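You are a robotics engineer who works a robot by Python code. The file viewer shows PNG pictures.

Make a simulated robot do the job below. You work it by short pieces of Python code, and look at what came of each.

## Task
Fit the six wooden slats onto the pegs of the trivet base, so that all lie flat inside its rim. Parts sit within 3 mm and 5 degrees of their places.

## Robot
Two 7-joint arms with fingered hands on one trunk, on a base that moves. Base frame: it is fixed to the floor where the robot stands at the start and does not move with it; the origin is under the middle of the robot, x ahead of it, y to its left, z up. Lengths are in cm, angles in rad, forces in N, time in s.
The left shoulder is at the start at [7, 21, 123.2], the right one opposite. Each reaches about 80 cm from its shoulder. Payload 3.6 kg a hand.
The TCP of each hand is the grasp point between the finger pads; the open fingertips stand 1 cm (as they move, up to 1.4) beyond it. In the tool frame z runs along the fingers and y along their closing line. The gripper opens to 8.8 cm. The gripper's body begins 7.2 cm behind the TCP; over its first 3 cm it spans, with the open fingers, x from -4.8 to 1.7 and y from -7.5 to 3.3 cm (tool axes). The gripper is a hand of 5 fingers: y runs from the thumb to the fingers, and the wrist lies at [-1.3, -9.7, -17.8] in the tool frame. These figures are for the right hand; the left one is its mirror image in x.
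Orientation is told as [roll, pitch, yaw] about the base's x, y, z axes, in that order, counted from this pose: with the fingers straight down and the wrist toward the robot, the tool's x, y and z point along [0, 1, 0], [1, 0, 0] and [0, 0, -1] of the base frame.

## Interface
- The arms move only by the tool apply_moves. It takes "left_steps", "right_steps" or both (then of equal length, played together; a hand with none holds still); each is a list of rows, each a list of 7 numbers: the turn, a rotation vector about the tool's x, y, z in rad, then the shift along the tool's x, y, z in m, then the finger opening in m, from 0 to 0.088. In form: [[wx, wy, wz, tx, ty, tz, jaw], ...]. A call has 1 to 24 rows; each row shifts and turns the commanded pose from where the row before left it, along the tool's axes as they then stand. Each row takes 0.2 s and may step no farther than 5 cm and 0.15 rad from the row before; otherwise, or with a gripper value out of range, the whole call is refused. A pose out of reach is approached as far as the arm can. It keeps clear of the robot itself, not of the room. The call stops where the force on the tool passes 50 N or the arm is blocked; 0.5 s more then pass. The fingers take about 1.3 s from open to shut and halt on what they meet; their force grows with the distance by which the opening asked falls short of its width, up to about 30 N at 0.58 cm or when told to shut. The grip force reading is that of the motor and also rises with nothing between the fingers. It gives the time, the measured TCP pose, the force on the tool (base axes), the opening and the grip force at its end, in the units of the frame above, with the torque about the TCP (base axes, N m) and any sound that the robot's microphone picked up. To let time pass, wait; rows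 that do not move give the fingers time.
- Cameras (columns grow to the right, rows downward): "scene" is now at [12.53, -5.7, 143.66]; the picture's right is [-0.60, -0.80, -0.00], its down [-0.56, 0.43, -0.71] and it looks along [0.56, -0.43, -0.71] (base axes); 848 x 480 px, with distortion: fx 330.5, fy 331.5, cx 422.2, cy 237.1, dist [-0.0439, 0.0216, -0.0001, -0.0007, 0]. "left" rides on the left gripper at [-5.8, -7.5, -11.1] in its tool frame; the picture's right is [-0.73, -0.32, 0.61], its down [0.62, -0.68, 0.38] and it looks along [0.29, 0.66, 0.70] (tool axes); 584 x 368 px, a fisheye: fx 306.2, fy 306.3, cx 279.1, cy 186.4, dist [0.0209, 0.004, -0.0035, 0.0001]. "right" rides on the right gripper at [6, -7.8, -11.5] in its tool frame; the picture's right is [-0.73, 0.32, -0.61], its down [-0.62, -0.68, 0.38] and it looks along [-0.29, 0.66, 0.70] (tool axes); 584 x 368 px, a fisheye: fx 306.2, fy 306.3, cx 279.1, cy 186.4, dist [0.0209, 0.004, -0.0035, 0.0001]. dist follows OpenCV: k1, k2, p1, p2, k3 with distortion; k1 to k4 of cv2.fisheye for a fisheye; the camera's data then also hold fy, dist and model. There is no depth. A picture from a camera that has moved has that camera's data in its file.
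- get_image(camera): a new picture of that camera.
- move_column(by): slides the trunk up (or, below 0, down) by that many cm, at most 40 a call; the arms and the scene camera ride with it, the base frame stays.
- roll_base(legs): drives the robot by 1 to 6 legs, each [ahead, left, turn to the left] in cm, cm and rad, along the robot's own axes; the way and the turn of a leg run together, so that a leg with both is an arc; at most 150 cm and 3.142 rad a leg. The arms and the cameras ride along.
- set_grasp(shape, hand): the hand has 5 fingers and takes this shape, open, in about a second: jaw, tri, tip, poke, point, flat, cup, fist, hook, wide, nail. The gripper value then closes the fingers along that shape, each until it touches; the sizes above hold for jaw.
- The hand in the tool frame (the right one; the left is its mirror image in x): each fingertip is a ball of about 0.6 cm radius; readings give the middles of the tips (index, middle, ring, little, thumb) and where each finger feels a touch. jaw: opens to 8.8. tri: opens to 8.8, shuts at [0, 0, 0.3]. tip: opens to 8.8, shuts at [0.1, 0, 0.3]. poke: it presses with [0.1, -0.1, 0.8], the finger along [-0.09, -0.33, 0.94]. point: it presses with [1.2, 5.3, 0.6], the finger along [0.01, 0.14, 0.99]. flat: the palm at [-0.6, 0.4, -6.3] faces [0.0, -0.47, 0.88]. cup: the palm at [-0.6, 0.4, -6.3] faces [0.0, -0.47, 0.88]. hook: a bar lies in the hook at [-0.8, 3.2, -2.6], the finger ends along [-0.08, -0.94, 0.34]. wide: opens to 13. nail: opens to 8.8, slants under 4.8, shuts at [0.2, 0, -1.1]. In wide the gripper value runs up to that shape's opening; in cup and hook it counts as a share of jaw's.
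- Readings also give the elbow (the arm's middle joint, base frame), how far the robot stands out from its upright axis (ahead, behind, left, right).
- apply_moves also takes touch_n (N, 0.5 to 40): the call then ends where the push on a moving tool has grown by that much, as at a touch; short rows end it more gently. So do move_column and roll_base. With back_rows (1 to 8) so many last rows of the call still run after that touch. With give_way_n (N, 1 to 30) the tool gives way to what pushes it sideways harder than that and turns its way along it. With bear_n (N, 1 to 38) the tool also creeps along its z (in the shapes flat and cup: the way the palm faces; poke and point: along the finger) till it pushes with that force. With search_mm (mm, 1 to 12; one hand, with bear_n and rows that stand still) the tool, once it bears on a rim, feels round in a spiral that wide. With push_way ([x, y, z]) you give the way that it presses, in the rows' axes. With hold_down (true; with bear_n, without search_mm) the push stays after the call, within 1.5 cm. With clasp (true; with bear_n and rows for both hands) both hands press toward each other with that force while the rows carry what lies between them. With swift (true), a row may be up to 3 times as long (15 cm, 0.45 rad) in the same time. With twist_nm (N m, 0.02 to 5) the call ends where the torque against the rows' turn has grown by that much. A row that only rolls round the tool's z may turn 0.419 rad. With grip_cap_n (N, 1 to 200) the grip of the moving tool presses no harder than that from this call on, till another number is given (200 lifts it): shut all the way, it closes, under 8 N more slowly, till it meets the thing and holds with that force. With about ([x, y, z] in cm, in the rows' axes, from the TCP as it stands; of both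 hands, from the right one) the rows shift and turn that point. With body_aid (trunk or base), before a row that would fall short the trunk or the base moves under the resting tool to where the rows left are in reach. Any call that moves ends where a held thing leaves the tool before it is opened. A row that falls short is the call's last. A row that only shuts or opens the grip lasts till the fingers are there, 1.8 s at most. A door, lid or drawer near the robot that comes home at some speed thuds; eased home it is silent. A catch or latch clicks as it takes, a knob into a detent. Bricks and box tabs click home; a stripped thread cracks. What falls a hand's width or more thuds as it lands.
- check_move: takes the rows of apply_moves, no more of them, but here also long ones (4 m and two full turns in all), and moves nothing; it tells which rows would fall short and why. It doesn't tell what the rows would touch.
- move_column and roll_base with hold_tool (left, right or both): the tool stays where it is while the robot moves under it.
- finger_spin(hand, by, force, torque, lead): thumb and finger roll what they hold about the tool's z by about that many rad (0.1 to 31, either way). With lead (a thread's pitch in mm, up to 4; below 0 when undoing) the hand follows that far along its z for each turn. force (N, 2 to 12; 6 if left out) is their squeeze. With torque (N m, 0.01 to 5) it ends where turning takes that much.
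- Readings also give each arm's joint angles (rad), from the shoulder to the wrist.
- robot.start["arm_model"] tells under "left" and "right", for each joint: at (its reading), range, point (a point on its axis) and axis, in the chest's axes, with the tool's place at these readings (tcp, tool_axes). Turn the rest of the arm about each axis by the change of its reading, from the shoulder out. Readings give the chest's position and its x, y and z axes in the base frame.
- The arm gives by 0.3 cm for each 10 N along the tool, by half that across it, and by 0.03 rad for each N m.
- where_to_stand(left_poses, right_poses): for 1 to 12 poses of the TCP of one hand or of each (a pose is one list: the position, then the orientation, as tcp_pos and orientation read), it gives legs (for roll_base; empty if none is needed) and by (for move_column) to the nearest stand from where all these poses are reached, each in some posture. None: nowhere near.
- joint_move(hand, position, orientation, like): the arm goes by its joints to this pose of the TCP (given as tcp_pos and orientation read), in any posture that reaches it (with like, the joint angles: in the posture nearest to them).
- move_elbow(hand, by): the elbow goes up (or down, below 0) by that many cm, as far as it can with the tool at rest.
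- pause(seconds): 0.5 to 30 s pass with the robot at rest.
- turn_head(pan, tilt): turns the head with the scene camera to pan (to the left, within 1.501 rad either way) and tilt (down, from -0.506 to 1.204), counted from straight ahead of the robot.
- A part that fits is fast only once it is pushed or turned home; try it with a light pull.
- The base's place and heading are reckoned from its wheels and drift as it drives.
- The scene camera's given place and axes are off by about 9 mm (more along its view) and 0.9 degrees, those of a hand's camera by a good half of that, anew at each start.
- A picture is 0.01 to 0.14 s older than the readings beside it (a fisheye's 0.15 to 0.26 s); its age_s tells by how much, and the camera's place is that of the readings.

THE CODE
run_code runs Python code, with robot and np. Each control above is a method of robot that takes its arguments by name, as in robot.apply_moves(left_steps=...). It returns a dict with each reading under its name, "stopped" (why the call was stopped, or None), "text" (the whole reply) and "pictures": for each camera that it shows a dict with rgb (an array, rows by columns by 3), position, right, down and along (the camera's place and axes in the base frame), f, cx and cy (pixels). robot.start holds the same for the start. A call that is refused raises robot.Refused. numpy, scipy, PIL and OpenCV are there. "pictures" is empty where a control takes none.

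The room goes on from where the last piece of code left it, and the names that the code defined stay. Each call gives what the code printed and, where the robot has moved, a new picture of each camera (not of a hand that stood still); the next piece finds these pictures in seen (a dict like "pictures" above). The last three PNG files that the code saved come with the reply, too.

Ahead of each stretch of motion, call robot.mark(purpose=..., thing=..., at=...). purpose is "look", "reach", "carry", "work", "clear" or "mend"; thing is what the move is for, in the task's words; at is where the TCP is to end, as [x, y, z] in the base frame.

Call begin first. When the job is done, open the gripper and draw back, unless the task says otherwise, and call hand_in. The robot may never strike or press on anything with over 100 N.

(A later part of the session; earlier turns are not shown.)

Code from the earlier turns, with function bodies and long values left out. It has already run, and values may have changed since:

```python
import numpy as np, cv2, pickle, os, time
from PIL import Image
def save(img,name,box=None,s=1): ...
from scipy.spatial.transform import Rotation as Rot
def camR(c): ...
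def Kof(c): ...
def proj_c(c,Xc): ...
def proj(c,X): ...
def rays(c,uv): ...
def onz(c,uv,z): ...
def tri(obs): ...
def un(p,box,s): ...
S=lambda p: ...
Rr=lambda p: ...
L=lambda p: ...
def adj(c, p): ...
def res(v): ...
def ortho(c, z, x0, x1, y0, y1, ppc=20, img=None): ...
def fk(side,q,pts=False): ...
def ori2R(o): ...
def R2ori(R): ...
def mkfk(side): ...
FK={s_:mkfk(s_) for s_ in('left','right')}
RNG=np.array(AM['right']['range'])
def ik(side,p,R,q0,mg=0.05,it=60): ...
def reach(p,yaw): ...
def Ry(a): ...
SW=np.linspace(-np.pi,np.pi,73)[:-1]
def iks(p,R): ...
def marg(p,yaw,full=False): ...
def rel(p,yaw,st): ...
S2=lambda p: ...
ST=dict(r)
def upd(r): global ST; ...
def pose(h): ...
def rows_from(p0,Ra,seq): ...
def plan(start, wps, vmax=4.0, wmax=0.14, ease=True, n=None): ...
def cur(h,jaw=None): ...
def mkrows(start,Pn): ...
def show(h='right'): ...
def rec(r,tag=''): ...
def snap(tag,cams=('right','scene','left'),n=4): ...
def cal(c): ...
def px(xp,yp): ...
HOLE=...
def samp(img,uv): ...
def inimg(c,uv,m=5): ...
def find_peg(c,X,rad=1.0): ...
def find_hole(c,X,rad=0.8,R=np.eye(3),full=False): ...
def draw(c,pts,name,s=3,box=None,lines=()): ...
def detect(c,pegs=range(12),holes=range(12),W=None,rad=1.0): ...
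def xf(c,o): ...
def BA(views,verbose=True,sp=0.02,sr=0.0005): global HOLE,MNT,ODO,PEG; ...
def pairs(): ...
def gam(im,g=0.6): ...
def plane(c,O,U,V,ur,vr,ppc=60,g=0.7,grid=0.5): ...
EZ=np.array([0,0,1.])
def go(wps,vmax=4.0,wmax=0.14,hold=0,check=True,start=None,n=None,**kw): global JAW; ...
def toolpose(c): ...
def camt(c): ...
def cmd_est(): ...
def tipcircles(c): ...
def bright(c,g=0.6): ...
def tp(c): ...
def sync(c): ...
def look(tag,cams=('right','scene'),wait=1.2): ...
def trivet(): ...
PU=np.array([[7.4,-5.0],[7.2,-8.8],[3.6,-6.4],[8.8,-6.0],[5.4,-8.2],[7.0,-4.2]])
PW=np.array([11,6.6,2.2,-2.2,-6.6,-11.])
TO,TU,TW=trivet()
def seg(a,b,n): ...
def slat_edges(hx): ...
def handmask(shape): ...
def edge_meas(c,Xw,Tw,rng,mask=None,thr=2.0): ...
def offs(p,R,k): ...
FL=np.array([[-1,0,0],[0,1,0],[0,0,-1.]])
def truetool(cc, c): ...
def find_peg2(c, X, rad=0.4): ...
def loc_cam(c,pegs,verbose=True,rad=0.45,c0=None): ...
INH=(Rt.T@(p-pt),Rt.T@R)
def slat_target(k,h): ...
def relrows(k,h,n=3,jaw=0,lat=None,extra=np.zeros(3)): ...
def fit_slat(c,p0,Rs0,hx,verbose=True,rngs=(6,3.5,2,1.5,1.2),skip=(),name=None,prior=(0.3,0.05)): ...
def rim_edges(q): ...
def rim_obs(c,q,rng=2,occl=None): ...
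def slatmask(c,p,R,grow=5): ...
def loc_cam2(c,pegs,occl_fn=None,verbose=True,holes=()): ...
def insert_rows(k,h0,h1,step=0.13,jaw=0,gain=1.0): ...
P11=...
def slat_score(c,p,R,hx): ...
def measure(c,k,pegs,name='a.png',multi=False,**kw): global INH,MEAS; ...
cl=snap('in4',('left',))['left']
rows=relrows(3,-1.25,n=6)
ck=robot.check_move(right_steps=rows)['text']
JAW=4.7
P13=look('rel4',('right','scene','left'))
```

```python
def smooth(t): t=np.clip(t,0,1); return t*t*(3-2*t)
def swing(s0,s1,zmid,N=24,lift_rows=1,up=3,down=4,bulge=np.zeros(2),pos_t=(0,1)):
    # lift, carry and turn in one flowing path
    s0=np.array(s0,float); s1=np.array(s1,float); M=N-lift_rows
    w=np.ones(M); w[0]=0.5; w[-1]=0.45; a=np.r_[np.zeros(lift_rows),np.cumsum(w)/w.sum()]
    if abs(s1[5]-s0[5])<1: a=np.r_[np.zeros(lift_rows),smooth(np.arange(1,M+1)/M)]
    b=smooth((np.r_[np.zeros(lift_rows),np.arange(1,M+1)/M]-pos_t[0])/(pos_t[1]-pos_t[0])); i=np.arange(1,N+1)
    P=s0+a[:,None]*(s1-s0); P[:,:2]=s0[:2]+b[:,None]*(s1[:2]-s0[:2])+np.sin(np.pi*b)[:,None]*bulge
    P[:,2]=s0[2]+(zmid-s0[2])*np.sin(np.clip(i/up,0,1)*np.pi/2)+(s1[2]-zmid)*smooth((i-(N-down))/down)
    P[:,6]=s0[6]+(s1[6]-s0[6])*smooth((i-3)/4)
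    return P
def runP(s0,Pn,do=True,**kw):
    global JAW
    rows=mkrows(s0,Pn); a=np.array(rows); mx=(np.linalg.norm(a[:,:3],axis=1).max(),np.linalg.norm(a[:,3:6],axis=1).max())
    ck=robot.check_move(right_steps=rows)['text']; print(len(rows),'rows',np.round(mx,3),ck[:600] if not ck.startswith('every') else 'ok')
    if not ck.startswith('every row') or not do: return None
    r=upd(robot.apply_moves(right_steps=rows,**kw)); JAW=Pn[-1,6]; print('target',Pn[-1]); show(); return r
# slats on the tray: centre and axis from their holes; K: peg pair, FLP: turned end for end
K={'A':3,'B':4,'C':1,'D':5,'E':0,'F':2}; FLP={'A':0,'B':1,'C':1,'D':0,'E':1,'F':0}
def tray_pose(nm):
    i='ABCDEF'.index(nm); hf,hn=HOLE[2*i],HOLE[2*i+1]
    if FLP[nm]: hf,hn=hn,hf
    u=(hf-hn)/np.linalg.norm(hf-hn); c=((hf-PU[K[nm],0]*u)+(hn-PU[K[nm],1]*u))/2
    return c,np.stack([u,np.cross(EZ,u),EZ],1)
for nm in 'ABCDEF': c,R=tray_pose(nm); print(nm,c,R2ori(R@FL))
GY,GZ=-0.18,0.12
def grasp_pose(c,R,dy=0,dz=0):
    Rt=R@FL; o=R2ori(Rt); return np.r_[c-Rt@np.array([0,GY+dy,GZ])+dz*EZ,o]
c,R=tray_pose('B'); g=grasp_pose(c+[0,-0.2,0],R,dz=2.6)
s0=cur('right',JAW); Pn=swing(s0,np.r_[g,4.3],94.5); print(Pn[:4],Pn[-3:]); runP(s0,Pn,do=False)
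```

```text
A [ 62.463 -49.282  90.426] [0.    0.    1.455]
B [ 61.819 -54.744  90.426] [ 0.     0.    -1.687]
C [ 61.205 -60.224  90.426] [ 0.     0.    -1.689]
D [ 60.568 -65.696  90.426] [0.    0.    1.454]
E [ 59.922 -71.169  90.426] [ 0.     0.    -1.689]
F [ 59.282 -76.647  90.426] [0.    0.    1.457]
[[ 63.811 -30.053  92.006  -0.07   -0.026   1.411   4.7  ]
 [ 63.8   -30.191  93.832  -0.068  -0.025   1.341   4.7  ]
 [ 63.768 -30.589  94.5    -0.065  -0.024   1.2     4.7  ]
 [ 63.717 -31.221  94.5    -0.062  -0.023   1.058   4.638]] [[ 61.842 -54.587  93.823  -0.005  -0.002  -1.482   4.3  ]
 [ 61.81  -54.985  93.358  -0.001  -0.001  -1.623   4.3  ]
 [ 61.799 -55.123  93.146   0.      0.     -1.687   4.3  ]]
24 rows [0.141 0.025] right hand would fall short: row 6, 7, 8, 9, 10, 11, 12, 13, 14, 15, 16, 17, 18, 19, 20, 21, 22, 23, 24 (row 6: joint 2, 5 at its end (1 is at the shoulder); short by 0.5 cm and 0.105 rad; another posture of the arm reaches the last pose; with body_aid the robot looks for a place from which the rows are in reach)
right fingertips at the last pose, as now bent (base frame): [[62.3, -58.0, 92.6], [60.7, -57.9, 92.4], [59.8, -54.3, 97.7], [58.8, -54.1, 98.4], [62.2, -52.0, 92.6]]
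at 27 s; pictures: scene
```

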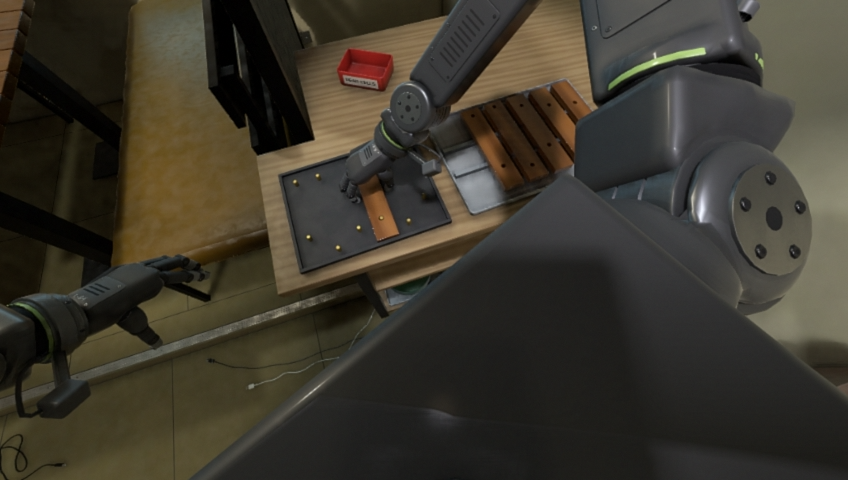

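```python
def tochest(p,R):
    A=np.array(ST['chest axes']).T; u_,_,vt=np.linalg.svd(A); A=u_@vt
    return A.T@(np.array(p)-ST['chest position']),A.T@R,A
def fam(p,o,step=2,mmin=0.0,pr=True):
    pc,Rc,A=tochest(p,ori2R(o)); r=iks(pc,Rc)
    if r is None: print('out'); return []
    Q,M,E,d=r; m=M.min(2); out=[]
    for b in range(4):
        for i in range(0,len(SW)):
            if m[b,i]>mmin:
                out.append((b,SW[i],Q[b,i],A@E[i]+ST['chest position'],m[b,i]))
                if pr and i%step==0: print('  ',b,'%.2f'%SW[i],np.round(Q[b,i],2),np.round(out[-1][3],0),'%.2f'%m[b,i])
    return out
for nm,p,o in[('slot4',[63.8,-30,94],[0,0,1.44]),('slot1',[65.6,-17,91],[0,0,1.44]),('B N',[61.8,-55,91],[0,0,-1.69]),('B N high',[61.8,-55,98],[0,0,-1.69]),('mid',[62,-48,95],[0,0,0])]:
    print(nm); fam(p,o)
```

```text
slot4
   0 -2.09 [ 1.96  0.96 -2.47  2.06  1.87 -0.35 -0.52] [ 53. -61. 129.] 0.10
   0 -1.92 [ 1.77  1.06 -2.21  2.06  1.71 -0.5  -0.44] [ 52. -63. 125.] 0.36
   0 -1.75 [ 1.48  1.12 -1.86  2.06  1.61 -0.65 -0.41] [ 51. -64. 121.] 0.45
   0 -1.57 [ 1.14  1.14 -1.45  2.06  1.52 -0.81 -0.41] [ 49. -65. 117.] 0.45
   0 -1.40 [ 0.82  1.09 -1.07  2.06  1.45 -0.96 -0.43] [ 48. -64. 113.] 0.45
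   0 -1.22 [ 0.59  1.   -0.77  2.06  1.38 -1.11 -0.46] [ 47. -63. 109.] 0.30
   0 -1.05 [ 0.43  0.89 -0.55  2.06  1.31 -1.26 -0.49] [ 45. -62. 106.] 0.16
   0 -0.87 [ 0.34  0.76 -0.39  2.06  1.24 -1.4  -0.54] [ 44. -59. 103.] 0.01
   1 -2.09 [ 1.96  0.96 -2.47  2.06 -1.27  0.35  2.62] [ 53. -61. 129.] 0.10
   1 -1.92 [ 1.77  1.06 -2.21  2.06 -1.43  0.5   2.71] [ 52. -63. 125.] 0.30
   1 -1.75 [ 1.48  1.12 -1.86  2.06 -1.53  0.65  2.73] [ 51. -64. 121.] 0.27
   1 -1.57 [ 1.14  1.14 -1.45  2.06 -1.62  0.81  2.73] [ 49. -65. 117.] 0.27
   1 -1.40 [ 0.82  1.09 -1.07  2.06 -1.69  0.96  2.71] [ 48. -64. 113.] 0.29
   1 -1.22 [ 0.59  1.   -0.77  2.06 -1.76  1.11  2.69] [ 47. -63. 109.] 0.30
   1 -1.05 [ 0.43  0.89 -0.55  2.06 -1.83  1.26  2.65] [ 45. -62. 106.] 0.16
   1 -0.87 [ 0.34  0.76 -0.39  2.06 -1.9   1.4   2.6 ] [ 44. -59. 103.] 0.01
   2 -2.27 [-1.05  2.31  0.48  2.06  2.19 -0.21 -0.76] [ 54. -59. 132.] 0.10
   3 -2.44 [-0.97  2.44  0.33  2.06 -0.08  0.13  1.59] [ 55. -56. 135.] 0.12
   3 -2.27 [-1.05  2.31  0.48  2.06 -0.95  0.21  2.38] [ 54. -59. 132.] 0.10
slot1
   0 -2.27 [ 1.84  0.45 -2.43  1.83  1.69 -0.16 -0.04] [ 60. -47. 129.] 0.13
   0 -2.09 [ 1.73  0.55 -2.27  1.83  1.56 -0.3  -0.  ] [ 60. -50. 126.] 0.30
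   0 -1.92 [ 1.6   0.63 -2.08  1.83  1.47 -0.44 -0.02] [ 59. -52. 123.] 0.48
   0 -1.75 [ 1.44  0.68 -1.88  1.83  1.4  -0.58 -0.06] [ 58. -53. 119.] 0.69
   0 -1.57 [ 1.27  0.71 -1.66  1.83  1.34 -0.72 -0.11] [ 57. -54. 116.] 0.69
   0 -1.40 [ 1.1   0.7  -1.43  1.83  1.27 -0.86 -0.16] [ 56. -54. 112.] 0.56
   0 -1.22 [ 0.93  0.67 -1.21  1.83  1.2  -0.99 -0.22] [ 54. -54. 109.] 0.42
   0 -1.05 [ 0.78  0.61 -1.01  1.83  1.13 -1.12 -0.28] [ 52. -53. 105.] 0.29
   0 -0.87 [ 0.65  0.53 -0.83  1.83  1.06 -1.24 -0.35] [ 51. -51. 103.] 0.17
   0 -0.70 [ 0.54  0.43 -0.67  1.83  0.97 -1.37 -0.43] [ 49. -49. 100.] 0.05
   1 -1.40 [ 1.1   0.7  -1.43  1.83 -1.87  0.86  2.98] [ 56. -54. 112.] 0.02
   1 -1.22 [ 0.93  0.67 -1.21  1.83 -1.94  0.99  2.92] [ 54. -54. 109.] 0.08
   1 -1.05 [ 0.78  0.61 -1.01  1.83 -2.01  1.12  2.86] [ 52. -53. 105.] 0.14
   1 -0.87 [ 0.65  0.53 -0.83  1.83 -2.08  1.24  2.79] [ 51. -51. 103.] 0.17
   1 -0.70 [ 0.54  0.43 -0.67  1.83 -2.17  1.37  2.71] [ 49. -49. 100.] 0.05
B N
   0 2.27 [ 1.87 -0.4   2.45  2.09 -2.25 -0.22  1.03] [ 56. -26. 130.] 0.00
   1 2.27 [ 1.87 -0.4   2.45  2.09  0.89  0.22 -2.11] [ 56. -26. 130.] 0.00
   2 -2.44 [-0.98  2.29  0.21  2.09  1.34 -1.26  2.99] [ 53. -60. 133.] 0.01
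   2 -2.27 [-1.04  2.14  0.36  2.09  1.27 -1.41  2.95] [ 51. -63. 130.] 0.01
   3 -2.62 [-0.94  2.43  0.09  2.09 -1.73  1.11 -0.12] [ 54. -57. 135.] 0.13
   3 -2.44 [-0.98  2.29  0.21  2.09 -1.8   1.26 -0.15] [ 53. -60. 133.] 0.16
   3 -2.27 [-1.04  2.14  0.36  2.09 -1.87  1.41 -0.19] [ 51. -63. 130.] 0.01
B N high
   1 2.44 [ 2.17 -0.33  2.53  2.18  0.17  0.25 -1.58] [ 54. -28. 138.] 0.04
   2 -2.62 [-0.67  2.47 -0.    2.18  1.56 -1.14  2.89] [ 51. -57. 140.] 0.09
   2 -2.44 [-0.68  2.32  0.09  2.18  1.49 -1.3   2.88] [ 50. -60. 138.] 0.12
   3 -2.62 [-0.67  2.47 -0.    2.18 -1.58  1.14 -0.26] [ 51. -57. 140.] 0.09
   3 -2.44 [-0.68  2.32  0.09  2.18 -1.65  1.3  -0.26] [ 50. -60. 138.] 0.12
mid
   0 -1.57 [-0.8   1.34  0.42  2.45  0.58 -1.12  1.14] [ 34. -71. 117.] 0.07
   0 -1.40 [-0.61  1.19  0.31  2.45  0.59 -1.22  0.99] [ 32. -70. 113.] 0.07
   0 -1.22 [-0.5   1.03  0.28  2.45  0.59 -1.31  0.84] [ 31. -69. 109.] 0.07
   0 -1.05 [-0.42  0.88  0.29  2.45  0.57 -1.4   0.7 ] [ 30. -66. 105.] 0.01
   0 2.27 [ 1.98 -0.3   2.41  2.45 -0.59 -1.16 -2.28] [ 56. -29. 133.] 0.07
   0 2.44 [ 2.08 -0.18  2.51  2.45 -0.57 -1.06 -2.43] [ 56. -32. 136.] 0.06
   1 -1.57 [-0.8   1.34  0.42  2.45 -2.56  1.12 -2.  ] [ 34. -71. 117.] 0.07
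   1 -1.40 [-0.61  1.19  0.31  2.45 -2.55  1.22 -2.15] [ 32. -70. 113.] 0.07
   1 -1.22 [-0.5   1.03  0.28  2.45 -2.55  1.31 -2.3 ] [ 31. -69. 109.] 0.07
   1 -1.05 [-0.42  0.88  0.29  2.45 -2.57  1.4  -2.44] [ 30. -66. 105.] 0.01
   1 2.27 [ 1.98 -0.3   2.41  2.45  2.55  1.16  0.87] [ 56. -29. 133.] 0.07
   1 2.44 [ 2.08 -0.18  2.51  2.45  2.57  1.06  0.71] [ 56. -32. 136.] 0.06
   2 -2.79 [-0.62  2.45 -0.31  2.45 -0.02 -0.71  2.59] [ 50. -58. 141.] 0.07
   2 -2.62 [-0.55  2.3  -0.29  2.45  0.12 -0.72  2.34] [ 47. -62. 139.] 0.07
   2 -2.44 [-0.48  2.15 -0.28  2.45  0.25 -0.75  2.09] [ 45. -65. 136.] 0.07
   2 -2.27 [-0.38  1.99 -0.3   2.45  0.36 -0.8   1.86] [ 43. -68. 133.] 0.07
   2 -2.09 [-0.23  1.84 -0.38  2.45  0.45 -0.87  1.66] [ 40. -70. 130.] 0.07
   2 -1.92 [ 0.2   1.7  -0.73  2.45  0.51 -0.95  1.47] [ 38. -71. 126.] 0.07
   2 -1.75 [ 1.71  1.67 -2.17  2.45  0.56 -1.03  1.3 ] [ 36. -72. 122.] 0.07
   3 -2.27 [-0.38  1.99 -0.3   2.45 -2.78  0.8  -1.28] [ 43. -68. 133.] 0.07
   3 -2.09 [-0.23  1.84 -0.38  2.45 -2.69  0.87 -1.48] [ 40. -70. 130.] 0.07
   3 -1.92 [ 0.2   1.7  -0.73  2.45 -2.63  0.95 -1.67] [ 38. -71. 126.] 0.07
   3 -1.75 [ 1.71  1.67 -2.17  2.45 -2.58  1.03 -1.84] [ 36. -72. 122.] 0.07
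at 27 s; pictures: none, as the robot has not moved
```

```python
def chestT(st):
    bx,by,h,cz=st; return np.array([bx+0.3*np.cos(h),by,cz]),Rot.from_euler('z',h).as_matrix()
def track(q,Pn,st,sub=2,kc=0.0,wts=None,mg=0.0):
    o,A=chestT(st); q=np.array(q,float); out=[];errs=[]; lo=RNG[:,0]+mg; hi=RNG[:,1]-mg; mid=RNG.mean(1); half=(RNG[:,1]-RNG[:,0])/2
    Pn=np.array(Pn); 
    for a,b in zip(Pn[:-1],Pn[1:]):
        for j in range(1,sub+1):
            t=a+(b-a)*j/sub; p=A.T@(t[:3]-o); R=A.T@ori2R(t[3:6])
            for k in range(12):
                T,Rt,Ps,As=FK['right'](q); e=np.r_[(p-T)/30,cv2.Rodrigues(R@Rt.T)[0].ravel()]
                if np.linalg.norm(e)<1e-3 and k>0: break
                J=np.r_[np.cross(As,T-Ps).T/30,As.T]; w=np.ones(7) if wts is None else np.array(wts,float)
                for _ in range(3):
                    Jw=J*w; Ji=Jw.T@np.linalg.inv(Jw@Jw.T+1e-4*np.eye(6)); dq=w*(Ji@e)
                    if k==0 and kc: z=-kc*((q-mid)/half)**3*w; dq+=w*(z-Ji@(Jw@z))
                    bad=((q<=lo+1e-9)&(dq<0))|((q>=hi-1e-9)&(dq>0))
                    if not bad.any(): break
                    w[bad]=0
                q=np.clip(q+dq*min(1,0.15/max(np.abs(dq).max(),1e-9)),lo,hi)
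        out.append(q.copy()); errs.append(np.linalg.norm(e))
    return np.array(out),np.array(errs)
st0=(18.85,-22.55,0.206,123.0)
hist=[([65.5,-59.1,116.5,0,0,0.207,0],[-1.091,1.325,1.583,2.089,1.532,-1.422,0.276]),
([64.6,-53.05,103.67,0,0,0.947,0],[-0.836,1.29,0.925,2.059,1.745,-1.15,-0.527]),
([62.8,-48.95,95.6,-0.007,0,1.457,0],[-0.808,1.491,0.539,1.969,2.004,-0.983,-1.134]),
([62.5,-49.2,90.4,0.005,0,1.457,0],[-0.897,1.62,0.386,1.895,2.147,-0.764,-1.312]),
([64,-30.5,92,0,0,1.44,0],[-1.1,2.293,0.49,2.051,2.157,-0.199,-0.766])]
for kc in(0,0.02,0.06):
  print('kc',kc)
  for (a,qa),(b,qb) in zip(hist[:-1],hist[1:]):
    Q,e=track(qa,np.linspace(a,b,9),st0,kc=kc); print(Q[-1]-qb,e.max().round(4))
for st in[(18.85,-10,0.206,123),(18.85,-10,0.0,123)]:
  o,A=chestT(st); sv=dict(ST); ST['chest position']=o; ST['chest axes']=A.T
  for nm,p,o_ in[('B N',[61.8,-55,91],[0,0,-1.69]),('E N',[59.9,-71,91],[0,0,-1.69])]:
    print(st,nm); fam(p,o_,step=3,mmin=0.05)
  ST=sv
```

```text
kc 0
[-0.316  0.046  0.243 -0.012  0.073  0.095 -0.034] 0.001
[-0.078  0.018  0.056 -0.014  0.021  0.02  -0.02 ] 0.0008
[-0.033  0.015  0.015 -0.014  0.03   0.011 -0.027] 0.0003
[-0.002  0.025 -0.023 -0.021  0.136  0.017 -0.124] 0.0
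kc 0.02
[-0.208  0.034  0.157 -0.012  0.052  0.066 -0.026] 0.001
[ 0.031  0.007 -0.042 -0.015  0.008  0.007 -0.013] 0.001
[ 0.045  0.03  -0.075 -0.014  0.052  0.025 -0.041] 0.0004
[-0.004  0.022 -0.02  -0.021  0.124  0.015 -0.113] 0.0
kc 0.06
[ 0.004 -0.001 -0.005 -0.012  0.007 -0.001 -0.01 ] 0.0009
[ 0.203 -0.028 -0.187 -0.015 -0.027 -0.029  0.007] 0.0008
[ 0.13   0.061 -0.185 -0.014  0.098  0.052 -0.072] 0.001
[-0.01   0.014 -0.009 -0.021  0.086  0.007 -0.08 ] 0.0
(18.85, -10, 0.206, 123) B N
   0 1.05 [ 0.9  -0.3   1.37  1.95 -1.2  -1.17  0.4 ] [ 52. -18. 105.] 0.10
   0 1.31 [ 1.12 -0.32  1.6   1.95 -1.3  -0.96  0.32] [ 55. -17. 110.] 0.08
   0 1.57 [ 1.34 -0.29  1.82  1.95 -1.4  -0.74  0.26] [ 57. -17. 115.] 0.11
   0 1.83 [ 1.55 -0.22  2.02  1.95 -1.5  -0.52  0.21] [ 59. -19. 121.] 0.18
   0 2.09 [ 1.73 -0.11  2.21  1.95 -1.65 -0.3   0.21] [ 60. -22. 126.] 0.29
   0 2.36 [ 1.89  0.03  2.37  1.95 -2.16 -0.09  0.59] [ 60. -26. 131.] 0.20
   0 2.62 [ 2.03  0.19  2.51  1.95  1.84 -0.16  2.74] [ 59. -31. 134.] 0.06
   1 1.05 [ 0.9  -0.3   1.37  1.95  1.94  1.17 -2.74] [ 52. -18. 105.] 0.10
   1 1.31 [ 1.12 -0.32  1.6   1.95  1.84  0.96 -2.82] [ 55. -17. 110.] 0.08
   1 1.57 [ 1.34 -0.29  1.82  1.95  1.74  0.74 -2.89] [ 57. -17. 115.] 0.11
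   1 1.83 [ 1.55 -0.22  2.02  1.95  1.64  0.52 -2.93] [ 59. -19. 121.] 0.07
   1 2.09 [ 1.73 -0.11  2.21  1.95  1.5   0.3  -2.93] [ 60. -22. 126.] 0.07
   1 2.36 [ 1.89  0.03  2.37  1.95  0.98  0.09 -2.55] [ 60. -26. 131.] 0.20
   1 2.62 [ 2.03  0.19  2.51  1.95 -1.3   0.16 -0.4 ] [ 59. -31. 134.] 0.06
   2 -2.88 [-0.8   2.38 -0.31  1.95  1.36 -0.82  2.78] [ 51. -47. 136.] 0.18
   2 -2.62 [-0.71  2.18 -0.22  1.95  1.27 -1.03  2.71] [ 48. -51. 134.] 0.29
   2 -2.36 [-0.64  1.97 -0.13  1.95  1.16 -1.24  2.63] [ 45. -55. 131.] 0.17
   3 -2.88 [-0.8   2.38 -0.31  1.95 -1.78  0.82 -0.36] [ 51. -47. 136.] 0.18
   3 -2.62 [-0.71  2.18 -0.22  1.95 -1.88  1.03 -0.43] [ 48. -51. 134.] 0.38
   3 -2.36 [-0.64  1.97 -0.13  1.95 -1.98  1.24 -0.51] [ 45. -55. 131.] 0.17
(18.85, -10, 0.206, 123) E N
   0 -3.14 [ 2.33  0.88  2.51  1.58  1.55 -0.47  2.35] [ 50. -50. 134.] 0.06
   0 0.79 [ 0.79  0.21  1.39  1.58 -0.96 -1.24  0.31] [ 53. -34. 103.] 0.18
   0 1.05 [ 0.97  0.19  1.54  1.58 -1.1  -1.07  0.2 ] [ 56. -32. 106.] 0.34
   0 1.31 [ 1.16  0.2   1.7   1.58 -1.23 -0.9   0.11] [ 58. -32. 111.] 0.52
   0 1.57 [ 1.34  0.23  1.85  1.58 -1.36 -0.71  0.04] [ 60. -33. 116.] 0.63
   0 1.83 [ 1.52  0.29  1.99  1.58 -1.51 -0.53 -0.01] [ 60. -34. 120.] 0.58
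   0 2.09 [ 1.69  0.38  2.12  1.58 -1.7  -0.34  0.01] [ 60. -37. 125.] 0.44
   0 2.36 [ 1.85  0.48  2.24  1.58 -2.14 -0.16  0.28] [ 58. -40. 129.] 0.32
   0 2.62 [ 2.01  0.6   2.35  1.58  2.44 -0.12  1.81] [ 56. -43. 131.] 0.22
   0 2.88 [ 2.17  0.74  2.44  1.58  1.77 -0.29  2.3 ] [ 53. -47. 133.] 0.13
   1 -3.14 [ 2.33  0.88  2.51  1.58 -1.59  0.47 -0.79] [ 50. -50. 134.] 0.06
   1 0.79 [ 0.79  0.21  1.39  1.58  2.18  1.24 -2.84] [ 53. -34. 103.] 0.17
   1 1.05 [ 0.97  0.19  1.54  1.58  2.04  1.07 -2.94] [ 56. -32. 106.] 0.06
   1 2.36 [ 1.85  0.48  2.24  1.58  1.    0.16 -2.86] [ 58. -40. 129.] 0.14
   1 2.62 [ 2.01  0.6   2.35  1.58 -0.7   0.12 -1.33] [ 56. -43. 131.] 0.22
   1 2.88 [ 2.17  0.74  2.44  1.58 -1.37  0.29 -0.84] [ 53. -47. 133.] 0.13
   2 -3.14 [-0.81  2.26 -0.63  1.58  1.55 -0.47  2.35] [ 50. -50. 134.] 0.30
   2 -2.88 [-0.63  2.11 -0.59  1.58  1.4  -0.66  2.31] [ 46. -53. 133.] 0.45
   2 -2.62 [-0.4   1.96 -0.6   1.58  1.27 -0.85  2.25] [ 42. -56. 131.] 0.56
   2 -2.36 [-0.04  1.82 -0.77  1.58  1.14 -1.03  2.16] [ 38. -58. 129.] 0.39
   2 -2.09 [ 0.79  1.72 -1.39  1.58  1.   -1.19  2.06] [ 35. -59. 125.] 0.22
   2 -1.83 [ 1.83  1.77 -2.23  1.58  0.86 -1.35  1.94] [ 33. -60. 120.] 0.07
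   2 2.88 [-0.97  2.4  -0.7   1.58  1.77 -0.29  2.3 ] [ 53. -47. 133.] 0.16
   3 -3.14 [-0.81  2.26 -0.63  1.58 -1.59  0.47 -0.79] [ 50. -50. 134.] 0.30
   3 -2.88 [-0.63  2.11 -0.59  1.58 -1.74  0.66 -0.83] [ 46. -53. 133.] 0.45
   3 -2.62 [-0.4   1.96 -0.6   1.58 -1.88  0.85 -0.89] [ 42. -56. 131.] 0.56
   3 -2.36 [-0.04  1.82 -0.77  1.58 -2.    1.03 -0.98] [ 38. -58. 129.] 0.39
   3 -2.09 [ 0.79  1.72 -1.39  1.58 -2.14  1.19 -1.08] [ 35. -59. 125.] 0.22
   3 -1.83 [ 1.83  1.77 -2.23  1.58 -2.28  1.35 -1.2 ] [ 33. -60. 120.] 0.07
   3 2.88 [-0.97  2.4  -0.7   1.58 -1.37  0.29 -0.84] [ 53. -47. 133.] 0.16
(18.85, -10, 0.0, 123) B N
   0 2.36 [ 1.88 -0.22  2.44  1.83 -2.73 -0.21  1.21] [ 56. -26. 130.] 0.12
   1 2.36 [ 1.88 -0.22  2.44  1.83  0.42  0.21 -1.93] [ 56. -26. 130.] 0.12
   2 -2.62 [-0.99  2.41  0.13  1.83  1.39 -1.04  2.66] [ 47. -51. 133.] 0.16
   2 -2.36 [-1.06  2.21  0.35  1.83  1.26 -1.25  2.6 ] [ 44. -55. 130.] 0.09
   3 -2.62 [-0.99  2.41  0.13  1.83 -1.76  1.04 -0.49] [ 47. -51. 133.] 0.16
   3 -2.36 [-1.06  2.21  0.35  1.83 -1.89  1.25 -0.54] [ 44. -55. 130.] 0.09
(18.85, -10, 0.0, 123) E N
   0 0.79 [ 0.83  0.03  1.18  1.5  -1.04 -1.24  0.43] [ 49. -35. 103.] 0.17
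   0 1.05 [ 1.   -0.02  1.37  1.5  -1.19 -1.08  0.35] [ 52. -33. 107.] 0.34
   0 1.31 [ 1.17 -0.04  1.57  1.5  -1.34 -0.9   0.28] [ 54. -33. 111.] 0.37
   0 1.57 [ 1.35 -0.02  1.77  1.5  -1.51 -0.72  0.24] [ 56. -33. 116.] 0.38
   0 1.83 [ 1.51  0.03  1.97  1.5  -1.7  -0.54  0.25] [ 56. -35. 120.] 0.43
   0 2.09 [ 1.67  0.11  2.15  1.5  -1.99 -0.37  0.37] [ 56. -37. 124.] 0.41
   0 2.36 [ 1.8   0.22  2.32  1.5  -2.58 -0.23  0.78] [ 55. -40. 128.] 0.24
   0 2.62 [ 1.93  0.35  2.49  1.5   2.68 -0.21  1.64] [ 53. -43. 131.] 0.08
   1 0.79 [ 0.83  0.03  1.18  1.5   2.1   1.24 -2.71] [ 49. -35. 103.] 0.17
   1 1.05 [ 1.   -0.02  1.37  1.5   1.95  1.08 -2.8 ] [ 52. -33. 107.] 0.21
   1 1.31 [ 1.17 -0.04  1.57  1.5   1.8   0.9  -2.86] [ 54. -33. 111.] 0.14
   1 1.57 [ 1.35 -0.02  1.77  1.5   1.64  0.72 -2.9 ] [ 56. -33. 116.] 0.10
   1 1.83 [ 1.51  0.03  1.97  1.5   1.44  0.54 -2.89] [ 56. -35. 120.] 0.11
   1 2.09 [ 1.67  0.11  2.15  1.5   1.15  0.37 -2.77] [ 56. -37. 124.] 0.23
   1 2.36 [ 1.8   0.22  2.32  1.5   0.57  0.23 -2.36] [ 55. -40. 128.] 0.24
   1 2.62 [ 1.93  0.35  2.49  1.5  -0.46  0.21 -1.5 ] [ 53. -43. 131.] 0.08
   2 -3.14 [-1.03  2.49 -0.35  1.5   1.73 -0.52  2.24] [ 48. -50. 133.] 0.08
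   2 -2.88 [-0.96  2.32 -0.2   1.5   1.53 -0.7   2.26] [ 44. -54. 132.] 0.19
   2 -2.62 [-0.93  2.15 -0.03  1.5   1.36 -0.88  2.23] [ 41. -57. 131.] 0.22
   2 -2.36 [-0.96  1.97  0.19  1.5   1.21 -1.06  2.16] [ 38. -59. 128.] 0.19
   3 -3.14 [-1.03  2.49 -0.35  1.5  -1.41  0.52 -0.9 ] [ 48. -50. 133.] 0.08
   3 -2.88 [-0.96  2.32 -0.2   1.5  -1.62  0.7  -0.88] [ 44. -54. 132.] 0.19
   3 -2.62 [-0.93  2.15 -0.03  1.5  -1.78  0.88 -0.92] [ 41. -57. 131.] 0.22
   3 -2.36 [-0.96  1.97  0.19  1.5  -1.93  1.06 -0.98] [ 38. -59. 128.] 0.19
at 27 s; pictures: none, as the robot has not moved
```

```python
def slotp(k,z=90.3): c=TO+PW[k]*TW; return np.array([c[0],c[1]+0.18,z,0,0,1.438,0])
def pickp(nm,z=90.3,rnd=False):
    c,R=tray_pose(nm); g=np.r_[grasp_pose(c,R),0]; g[2]=z
    if rnd and FLP[nm]: g[5]+=2*np.pi
    return g
def leg(a,b,zm=94.5,**kw):
    N=24 if abs(a[5]-b[5])>1 else 12
    return np.vstack([a,swing(a,b,zm,N=N,**kw)])
qn=np.array(ST['right_joint angles'],float); qn=np.clip(qn,RNG[:,0],RNG[:,1])
def mar(Q): return np.minimum(Q-RNG[:,0],RNG[:,1]-Q)
q=qn; a=cur('right',0)
for b in(pickp('D'),slotp(5),pickp('F'),pickp('F',94.5)):
    Q,e=track(q,leg(a,b),st0,kc=0.02); q=Q[-1]; a=b; print(np.round(q,2),'err %.3f'%e.max(),'marg',mar(Q).min(0).round(2))
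qF=q.copy(); pF=a.copy()
def moved(p,s_from,s_to):
    o,A=chestT(s_from); o2,A2=chestT(s_to); p=p.copy(); p[:3]=o2+A2@(A.T@(p[:3]-o)); p[5]+=s_to[2]-s_from[2]; return p
def chain(st,rnd,kc=0.02,pr=False,order='BCE',q0=None):
    q=qF if q0 is None else q0; a=moved(pF,st0,st); worst=9; mv=0; seq=[slotp(2)]
    for nm in order: seq+=[pickp(nm,rnd=rnd),slotp(K[nm])]
    for i,b in enumerate(seq):
        Q,e=track(q,leg(a,b),st,sub=1,kc=kc); d=np.abs(np.diff(np.vstack([q,Q]),axis=0)).max(); q=Q[-1]; a=b
        if pr: print(i,np.round(q,2),'err %.3f'%e.max(),'marg',mar(Q).min(0).round(2),'dq %.2f'%d)
        if e.max()>0.01: return (i-10,0,0)
        worst=min(worst,mar(Q).min()); mv=max(mv,d)
    return (worst,mv,0)
t0=time.time(); RES=[]
for bx in(14,20):
  for by in(-14,-7,0,7):
    for h in(-0.1,0.206,0.5):
      for cz in(115,123,133):
        for rnd in(0,1): RES.append((chain((bx,by,h,cz),rnd),bx,by,h,cz,rnd))
RES.sort(key=lambda a:-a[0][0])
for r_ in RES[:25]: print(np.round(r_[0],2),r_[1:])
print(time.time()-t0)
```

```text
[ 0.11  1.73 -0.84  1.48  2.64 -1.01 -1.99] err 0.001 marg [0.11 0.17 1.73 0.38 0.22 0.41 1.01]
[ 0.21  1.18 -0.49  2.03  1.54 -1.01 -0.76] err 0.001 marg [1.16 0.73 1.72 0.47 0.19 0.39 1.02]
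[ 0.22  1.59 -0.9   0.97  2.6  -1.37 -2.2 ] err 0.001 marg [1.13 0.73 1.64 0.44 0.17 0.04 0.8 ]
[ 0.29  1.69 -0.94  1.06  2.64 -1.4  -2.16] err 0.001 marg [1.38 0.88 1.63 0.98 0.21 0.02 0.82]
[0.04 0.58 0.  ] (20, 0, 0.206, 133, 0)
[0.04 0.52 0.  ] (14, -14, 0.5, 133, 0)
[0.04 0.64 0.  ] (20, -14, 0.5, 133, 0)
[0.   0.46 0.  ] (20, -7, 0.206, 123, 0)
[0.   0.73 0.  ] (14, -14, -0.1, 123, 0)
[0.   0.36 0.  ] (14, -7, -0.1, 123, 0)
[0.   0.73 0.  ] (14, -7, -0.1, 133, 0)
[0.   0.44 0.  ] (14, -7, 0.206, 133, 0)
[0.   0.36 0.  ] (14, 0, -0.1, 123, 0)
[0.   0.74 0.  ] (20, -14, -0.1, 123, 0)
[0.   0.95 0.  ] (20, -14, -0.1, 133, 0)
[0.   0.34 0.  ] (20, -14, 0.206, 123, 0)
[0.   0.48 0.  ] (20, -7, -0.1, 123, 0)
[0.   0.87 0.  ] (20, -7, -0.1, 133, 0)
[0.   0.52 0.  ] (20, 0, -0.1, 123, 0)
[0.   0.34 0.  ] (20, 0, -0.1, 133, 0)
[0.   0.42 0.  ] (20, 0, 0.5, 123, 0)
[0.   0.31 0.  ] (20, 7, 0.5, 115, 0)
[-5  0  0] (14, -14, 0.206, 133, 0)
[-5  0  0] (14, 0, -0.1, 133, 0)
[-5  0  0] (14, 0, 0.206, 133, 0)
[-5  0  0] (14, 0, 0.5, 115, 0)
[-5  0  0] (14, 0, 0.5, 123, 0)
[-5  0  0] (14, 7, -0.1, 123, 0)
[-5  0  0] (14, 7, 0.206, 123, 0)
14.622032165527344
at 27 s; pictures: none, as the robot has not moved
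```

```python
def chain2(st,kc=0.02,mg=0.08,pr=False,order='BCE',q0=None,p0=None,first=True,sub=1,**kw):
    q=qF if q0 is None else q0; a=moved(pF,st0,st) if p0 is None else p0; mv=0; seq=[slotp(2)] if first else []; q6=9; ms=[]
    for nm in order: seq+=[pickp(nm),slotp(K[nm])]
    for i,b in enumerate(seq):
        Pn=leg(a,b,**kw); Q,e=track(q,Pn,st,sub=sub,kc=kc,mg=mg if(i or not first) else 0); d=np.abs(np.diff(np.vstack([q,Q]),axis=0)).max(); q=Q[-1]; a=b
        o,A=chestT(st); El=np.array([A@FK['right'](x)[2][3]+o for x in Q])
        if pr: print(i,np.round(q,2),'err %.3f'%e.max(),'marg',mar(Q).min(0).round(2),'dq %.2f'%d,'elbow',El[-1].round(0),'max x %.0f min z %.0f'%(El[:,0].max(),El[:,2].min()))
        if e.max()>0.006: return (i-10,9,0)
        mv=max(mv,d) if(i or not first) else mv; ms.append(mar(q).min()); q6=min(q6,abs(q[5]))
    return (min(ms),mv,q6)
t0=time.time(); RES=[]
for bx in(14,18,22):
  for by in(-16,-11,-6,-1,4):
    for h in(-0.1,0.05,0.206,0.35,0.5):
      for cz in(118,123,128,133):
        RES.append((chain2((bx,by,h,cz)),bx,by,h,cz))
ok=[r_ for r_ in RES if r_[0][0]>0]; ok.sort(key=lambda a:a[0][1])
for r_ in ok[:40]: print(np.round(r_[0],2),r_[1:])
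print(len(ok),time.time()-t0)
```

```text
[0.04 0.23 0.02] (22, -1, 0.5, 118)
[0.08 0.3  0.4 ] (14, -6, 0.206, 118)
[0.08 0.32 0.3 ] (18, -6, 0.206, 118)
[0.08 0.34 0.88] (18, 4, 0.05, 128)
[0.08 0.34 0.33] (22, -1, 0.05, 118)
[0.08 0.35 0.28] (14, -11, 0.35, 123)
[0.08 0.36 0.21] (18, -11, 0.35, 123)
[0.08 0.36 0.82] (14, -1, -0.1, 128)
[0.08 0.37 0.87] (14, -1, -0.1, 123)
[0.02 0.38 0.9 ] (14, -1, -0.1, 118)
[0.08 0.38 0.2 ] (14, -16, 0.35, 123)
[0.08 0.38 0.76] (14, -6, -0.1, 123)
[0.08 0.38 0.55] (18, -11, 0.35, 128)
[0.08 0.39 0.51] (14, -1, 0.206, 118)
[0.08 0.4  0.34] (18, -1, 0.206, 123)
[0.12 0.4  0.67] (18, -1, 0.206, 128)
[0.08 0.41 0.44] (14, -16, 0.5, 128)
[0.08 0.41 0.79] (22, 4, -0.1, 128)
[0.08 0.41 0.65] (18, -1, 0.05, 133)
[0.07 0.41 0.43] (18, -1, 0.05, 118)
[0.08 0.44 0.4 ] (22, -11, 0.35, 128)
[0.08 0.44 0.2 ] (22, -6, 0.206, 123)
[0.12 0.44 0.61] (14, -6, 0.35, 128)
[0.08 0.44 0.55] (22, -1, -0.1, 133)
[0.08 0.44 0.88] (18, 4, -0.1, 123)
[0.08 0.45 0.7 ] (18, -1, -0.1, 128)
[0.08 0.45 0.76] (14, -1, 0.206, 128)
[0.12 0.46 0.42] (14, -16, 0.5, 133)
[0.08 0.46 0.26] (18, -6, 0.206, 123)
[0.08 0.46 0.56] (14, -6, 0.206, 133)
[0.15 0.47 0.41] (22, -11, 0.35, 133)
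[0.08 0.47 0.75] (14, -1, 0.05, 128)
[0.08 0.47 0.38] (14, -11, 0.35, 118)
[0.09 0.47 0.32] (18, -16, 0.5, 128)
[0.08 0.48 0.21] (18, -11, 0.206, 123)
[0.08 0.48 0.67] (18, -1, -0.1, 133)
[0.08 0.48 0.33] (14, -6, 0.35, 123)
[0.16 0.48 0.31] (18, -16, 0.5, 133)
[0.08 0.49 0.73] (14, -6, -0.1, 128)
[0.08 0.49 0.59] (22, -1, 0.05, 133)
89 35.263800382614136
at 27 s; pictures: none, as the robot has not moved
```

```python
def tray_fit(c,nm,name='a.png',Rs=None,c0=None):
    b=cal(c); cs_,R=tray_pose(nm) if c0 is None else c0; hx=PU[K[nm]]
    pt,Rt=toolpose(c)
    if (Rt@FL)[:,0]@R[:,0]<0: R=R@np.diag([-1,-1,1.]); hx=-hx[::-1]
    p,R=fit_slat(b,cs_,R,hx,name=name,skip=('botR',),rngs=(7,4,2.5,1.5,1.2),prior=(0.3,0.012))
    print(nm,'on tray',p,R2ori(R@FL),'in tool',Rt.T@(p-pt),Rot.from_matrix(FL.T@Rt.T@R).as_rotvec()); return p,R
c,R=tray_pose('D'); g=grasp_pose(c,R,dz=2.3)
robot.mark(purpose="reach",thing="second wooden slat",at=[float(g[0]),float(g[1]),90.5])
s0=cur('right',JAW); Pn=swing(s0,np.r_[g,4.3],94.3,N=15)
if runP(s0,Pn):
    P14=look('hovD'); pD,RD=tray_fit(P14['right'],'D')
    Image.fromarray(plane(cal(P14['right']),pD,RD[:,0],RD[:,1],(-12,12),(-8,8),50)).save('b.png')
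```

```text
15 rows [0.009 0.038] ok
target [ 60.589 -65.517  92.846   0.      0.      1.454   4.3  ]
t 31.0 stopped None {'tcp_pos': [60.72, -65.49, 92.45], 'orientation': [-0.007, -0.006, 1.454], 'force': [0.4, -0.1, 0.0], 'torque': [-0.03, 0.02, 0.03], 'gripper_width': 4.33, 'grasp_force': 0.0, 'shape': 'tri', 'fingertips': [[0.83, 2.76, 0.42], [-0.77, 2.71, 0.41], [-2.13, -0.6, -4.76], [-2.98, -0.75, -5.16], [0.04, -2.82, 0.32]], 'joint angles': [0.129, 1.794, -0.852, 1.534, 2.69, -1.004, -2.004], 'elbow': [37.58, -71.04, 128.14], 'mean force': [0.06, 0.02, 0.87], 'touch': [None, None, None, None, [0.25, -3.51, 0.94]]}
["right joints allow a turn about the tool's z of: [1.92, -0.349]", 'robot x, y, heading: [18.85, -22.5, 0.206]', 'chest position: [19.26, -22.59, 123.13]']
rest pose [ 60.58  -65.62   92.338  -0.006  -0.003   1.453] cmd-meas [0.065 0.184 0.161]
edges {'topR': (41, 0.04, 0.17), 'topL': (40, 0.04, 0.13), 'near': (16, -0.02, 0.1), 'far': (10, 0.08, 0.11), 'hfar': (7, -0.3, 0.77), 'hnear': (28, -0.11, 0.21)}
D on tray [ 60.62  -65.674  90.435] [0.003 0.007 1.456] in tool [-0.034 -0.055  1.903] [-0.01   0.009  0.002]
at 31 s; pictures: scene, right, a.png, b.png
```

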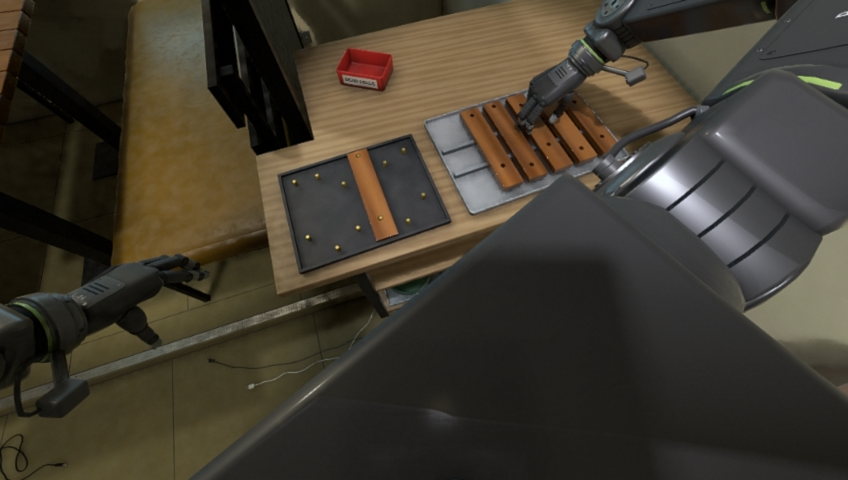

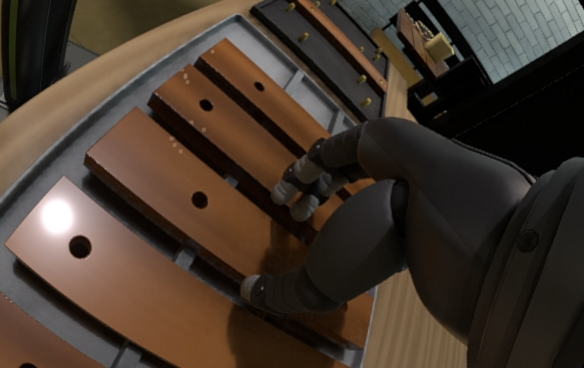

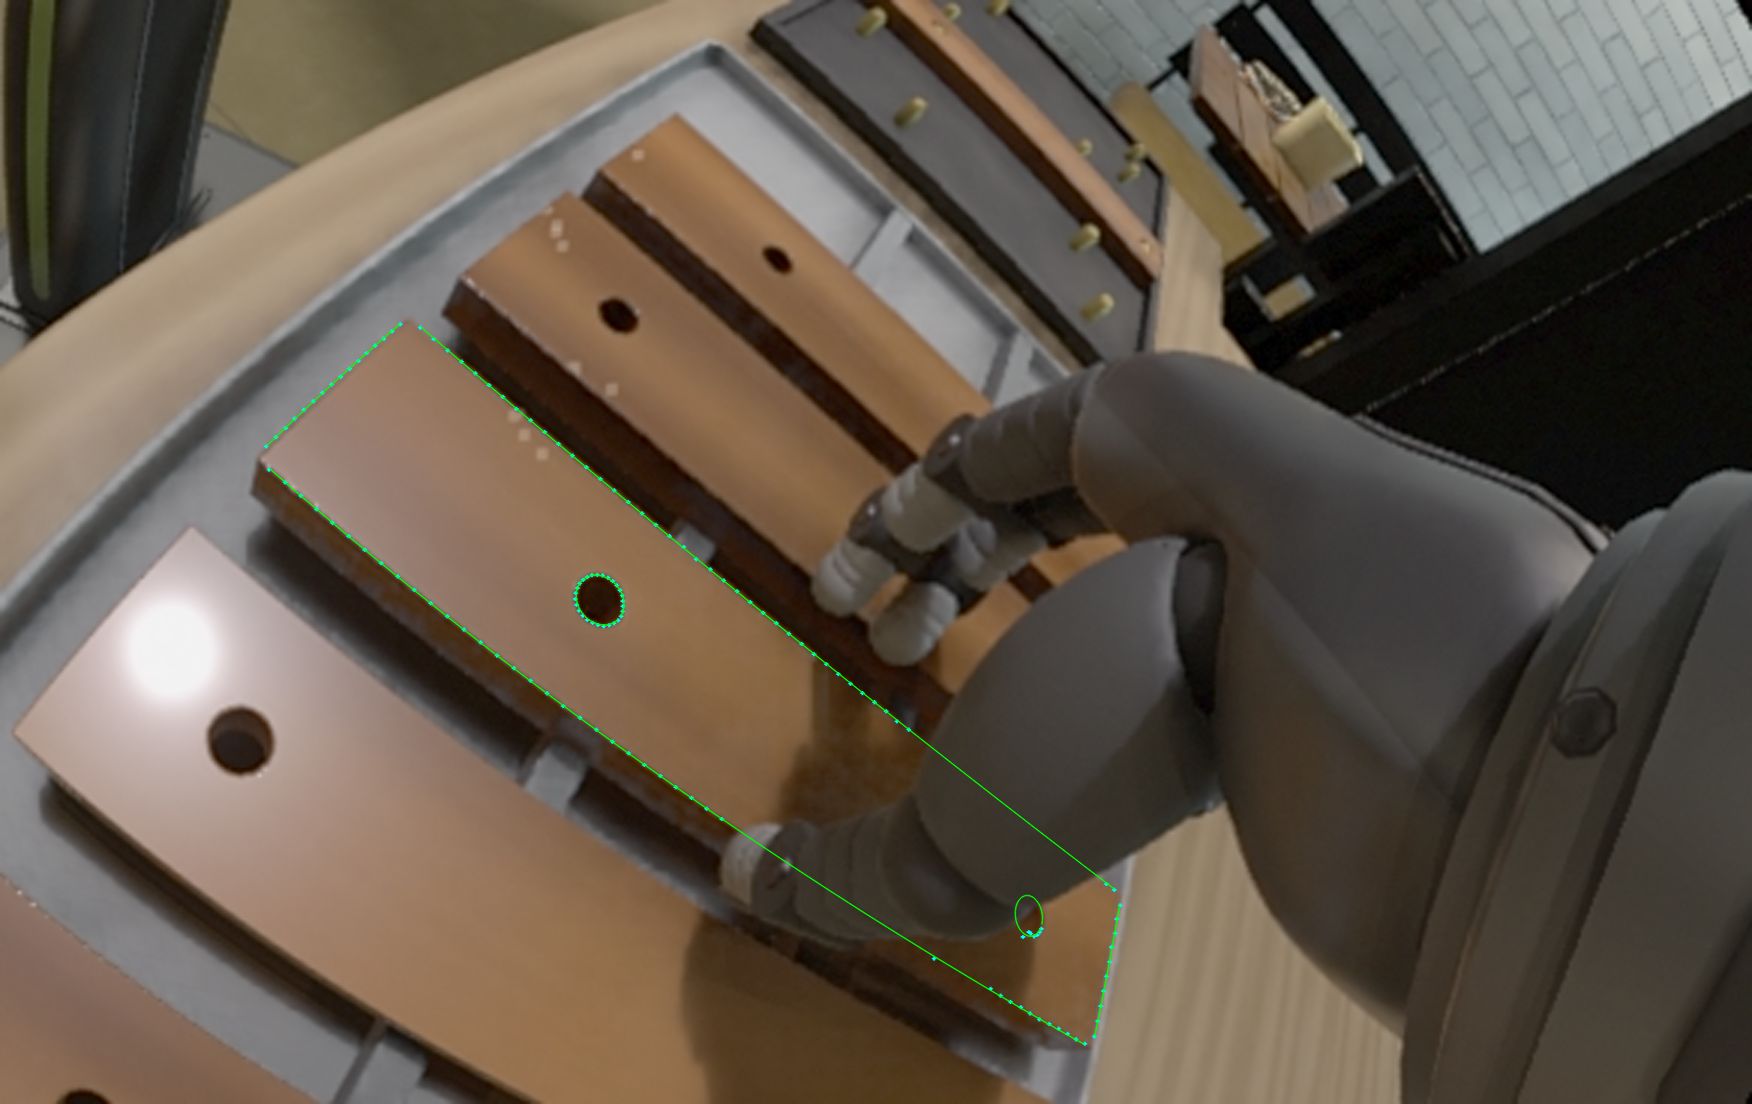

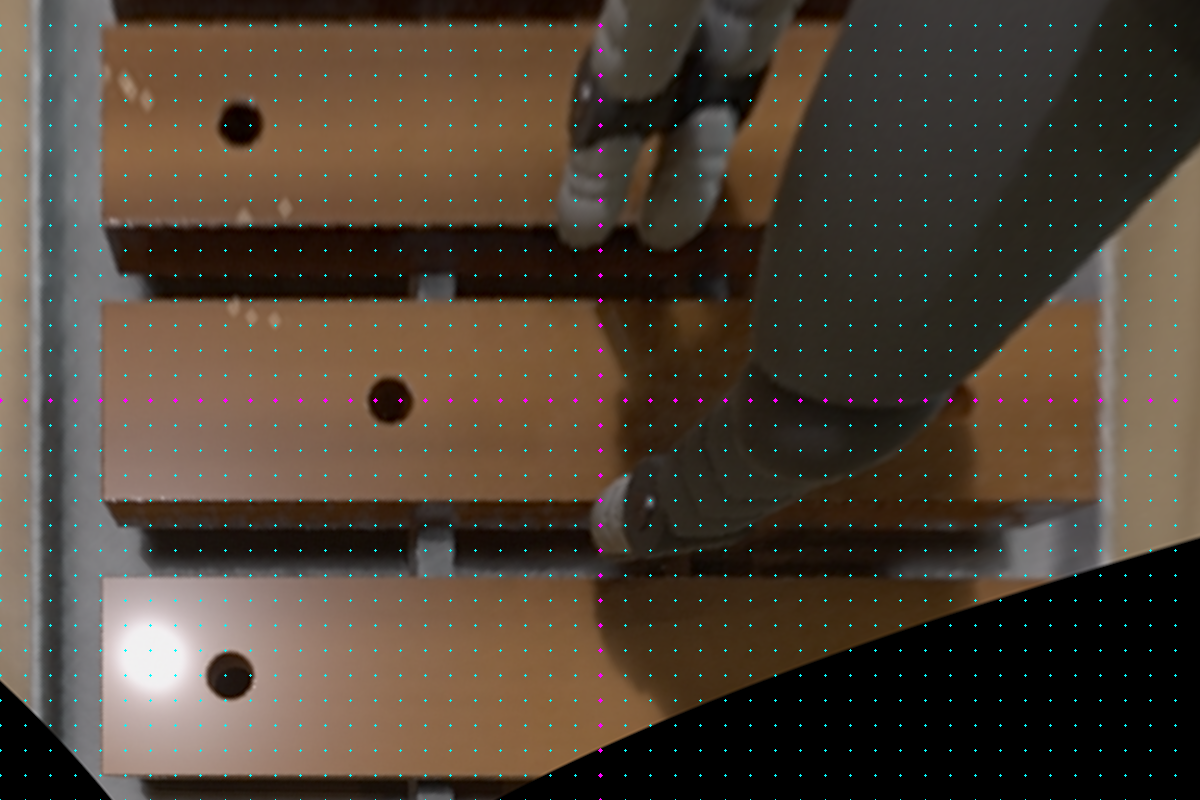

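```python
def descend_rows(c,p,R,tgt,n=3,jaw=4.3,lat=2):
    pt,Rt=toolpose(c); yaw=R2ori(R@FL)[2]; R1=ori2R([0,0,yaw]); p1=p-R1@np.array(tgt); rv=Rot.from_matrix(Rt.T@R1).as_rotvec(); d=p1-pt; seq=[]
    fr=[0.4,0.8,1.0] if n==3 else np.arange(1,n+1)/n
    for i in range(1,n+1):
        b=min(1,i/lat); seq.append((pt+np.r_[d[:2]*b,d[2]*fr[i-1]],Rt@Rot.from_rotvec(rv*b).as_matrix(),jaw))
    print('move',d,rv); return rows_from(pt,Rt,seq)
r=upd(robot.apply_moves(right_steps=descend_rows(P14['right'],pD,RD,(0,-0.25,0.12),lat=1),touch_n=4)); show()
P15=look('atD'); pD,RD=tray_fit(P15['right'],'D',c0=(pD,RD))
```

```text
move [ 0.068  0.194 -1.783] [ 0.003  0.006 -0.002]
t 32.3 stopped None {'tcp_pos': [60.67, -65.34, 90.78], 'orientation': [0.002, -0.009, 1.452], 'force': [0.9, -0.3, 0.7], 'torque': [-0.03, -0.02, -0.01], 'gripper_width': 4.33, 'grasp_force': 0.0, 'shape': 'tri', 'fingertips': [[0.77, 2.74, 0.33], [-0.71, 2.69, 0.41], [-2.13, -0.6, -4.76], [-2.98, -0.75, -5.16], [0.0, -2.89, 0.38]], 'joint angles': [0.119, 1.745, -0.845, 1.508, 2.658, -1.0, -1.997], 'elbow': [37.89, -71.45, 126.34], 'mean force': [0.06, 0.02, 0.87], 'touch': [None, [-0.74, 3.91, 0.07], None, None, None]}
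["right joints allow a turn about the tool's z of: [1.745, -0.349]", 'robot x, y, heading: [18.85, -22.5, 0.206]', 'chest position: [19.25, -22.59, 123.13]']
rest pose [ 60.572 -65.278  90.775   0.002  -0.012   1.454] cmd-meas [ 0.095  0.081 -0.035]
edges {'topR': (43, 0.03, 0.39), 'topL': (32, 0.05, 0.19), 'near': (16, -0.02, 0.06), 'far': (10, 0.07, 0.16), 'hfar': (28, -0.0, 0.19), 'hnear': (28, -0.23, 0.16)}
D on tray [ 60.644 -65.607  90.517] [0.001 0.002 1.454] in tool [-0.11  -0.321  0.254] [-0.014 -0.002  0.   ]
at 33 s; pictures: scene, right, a.png
```

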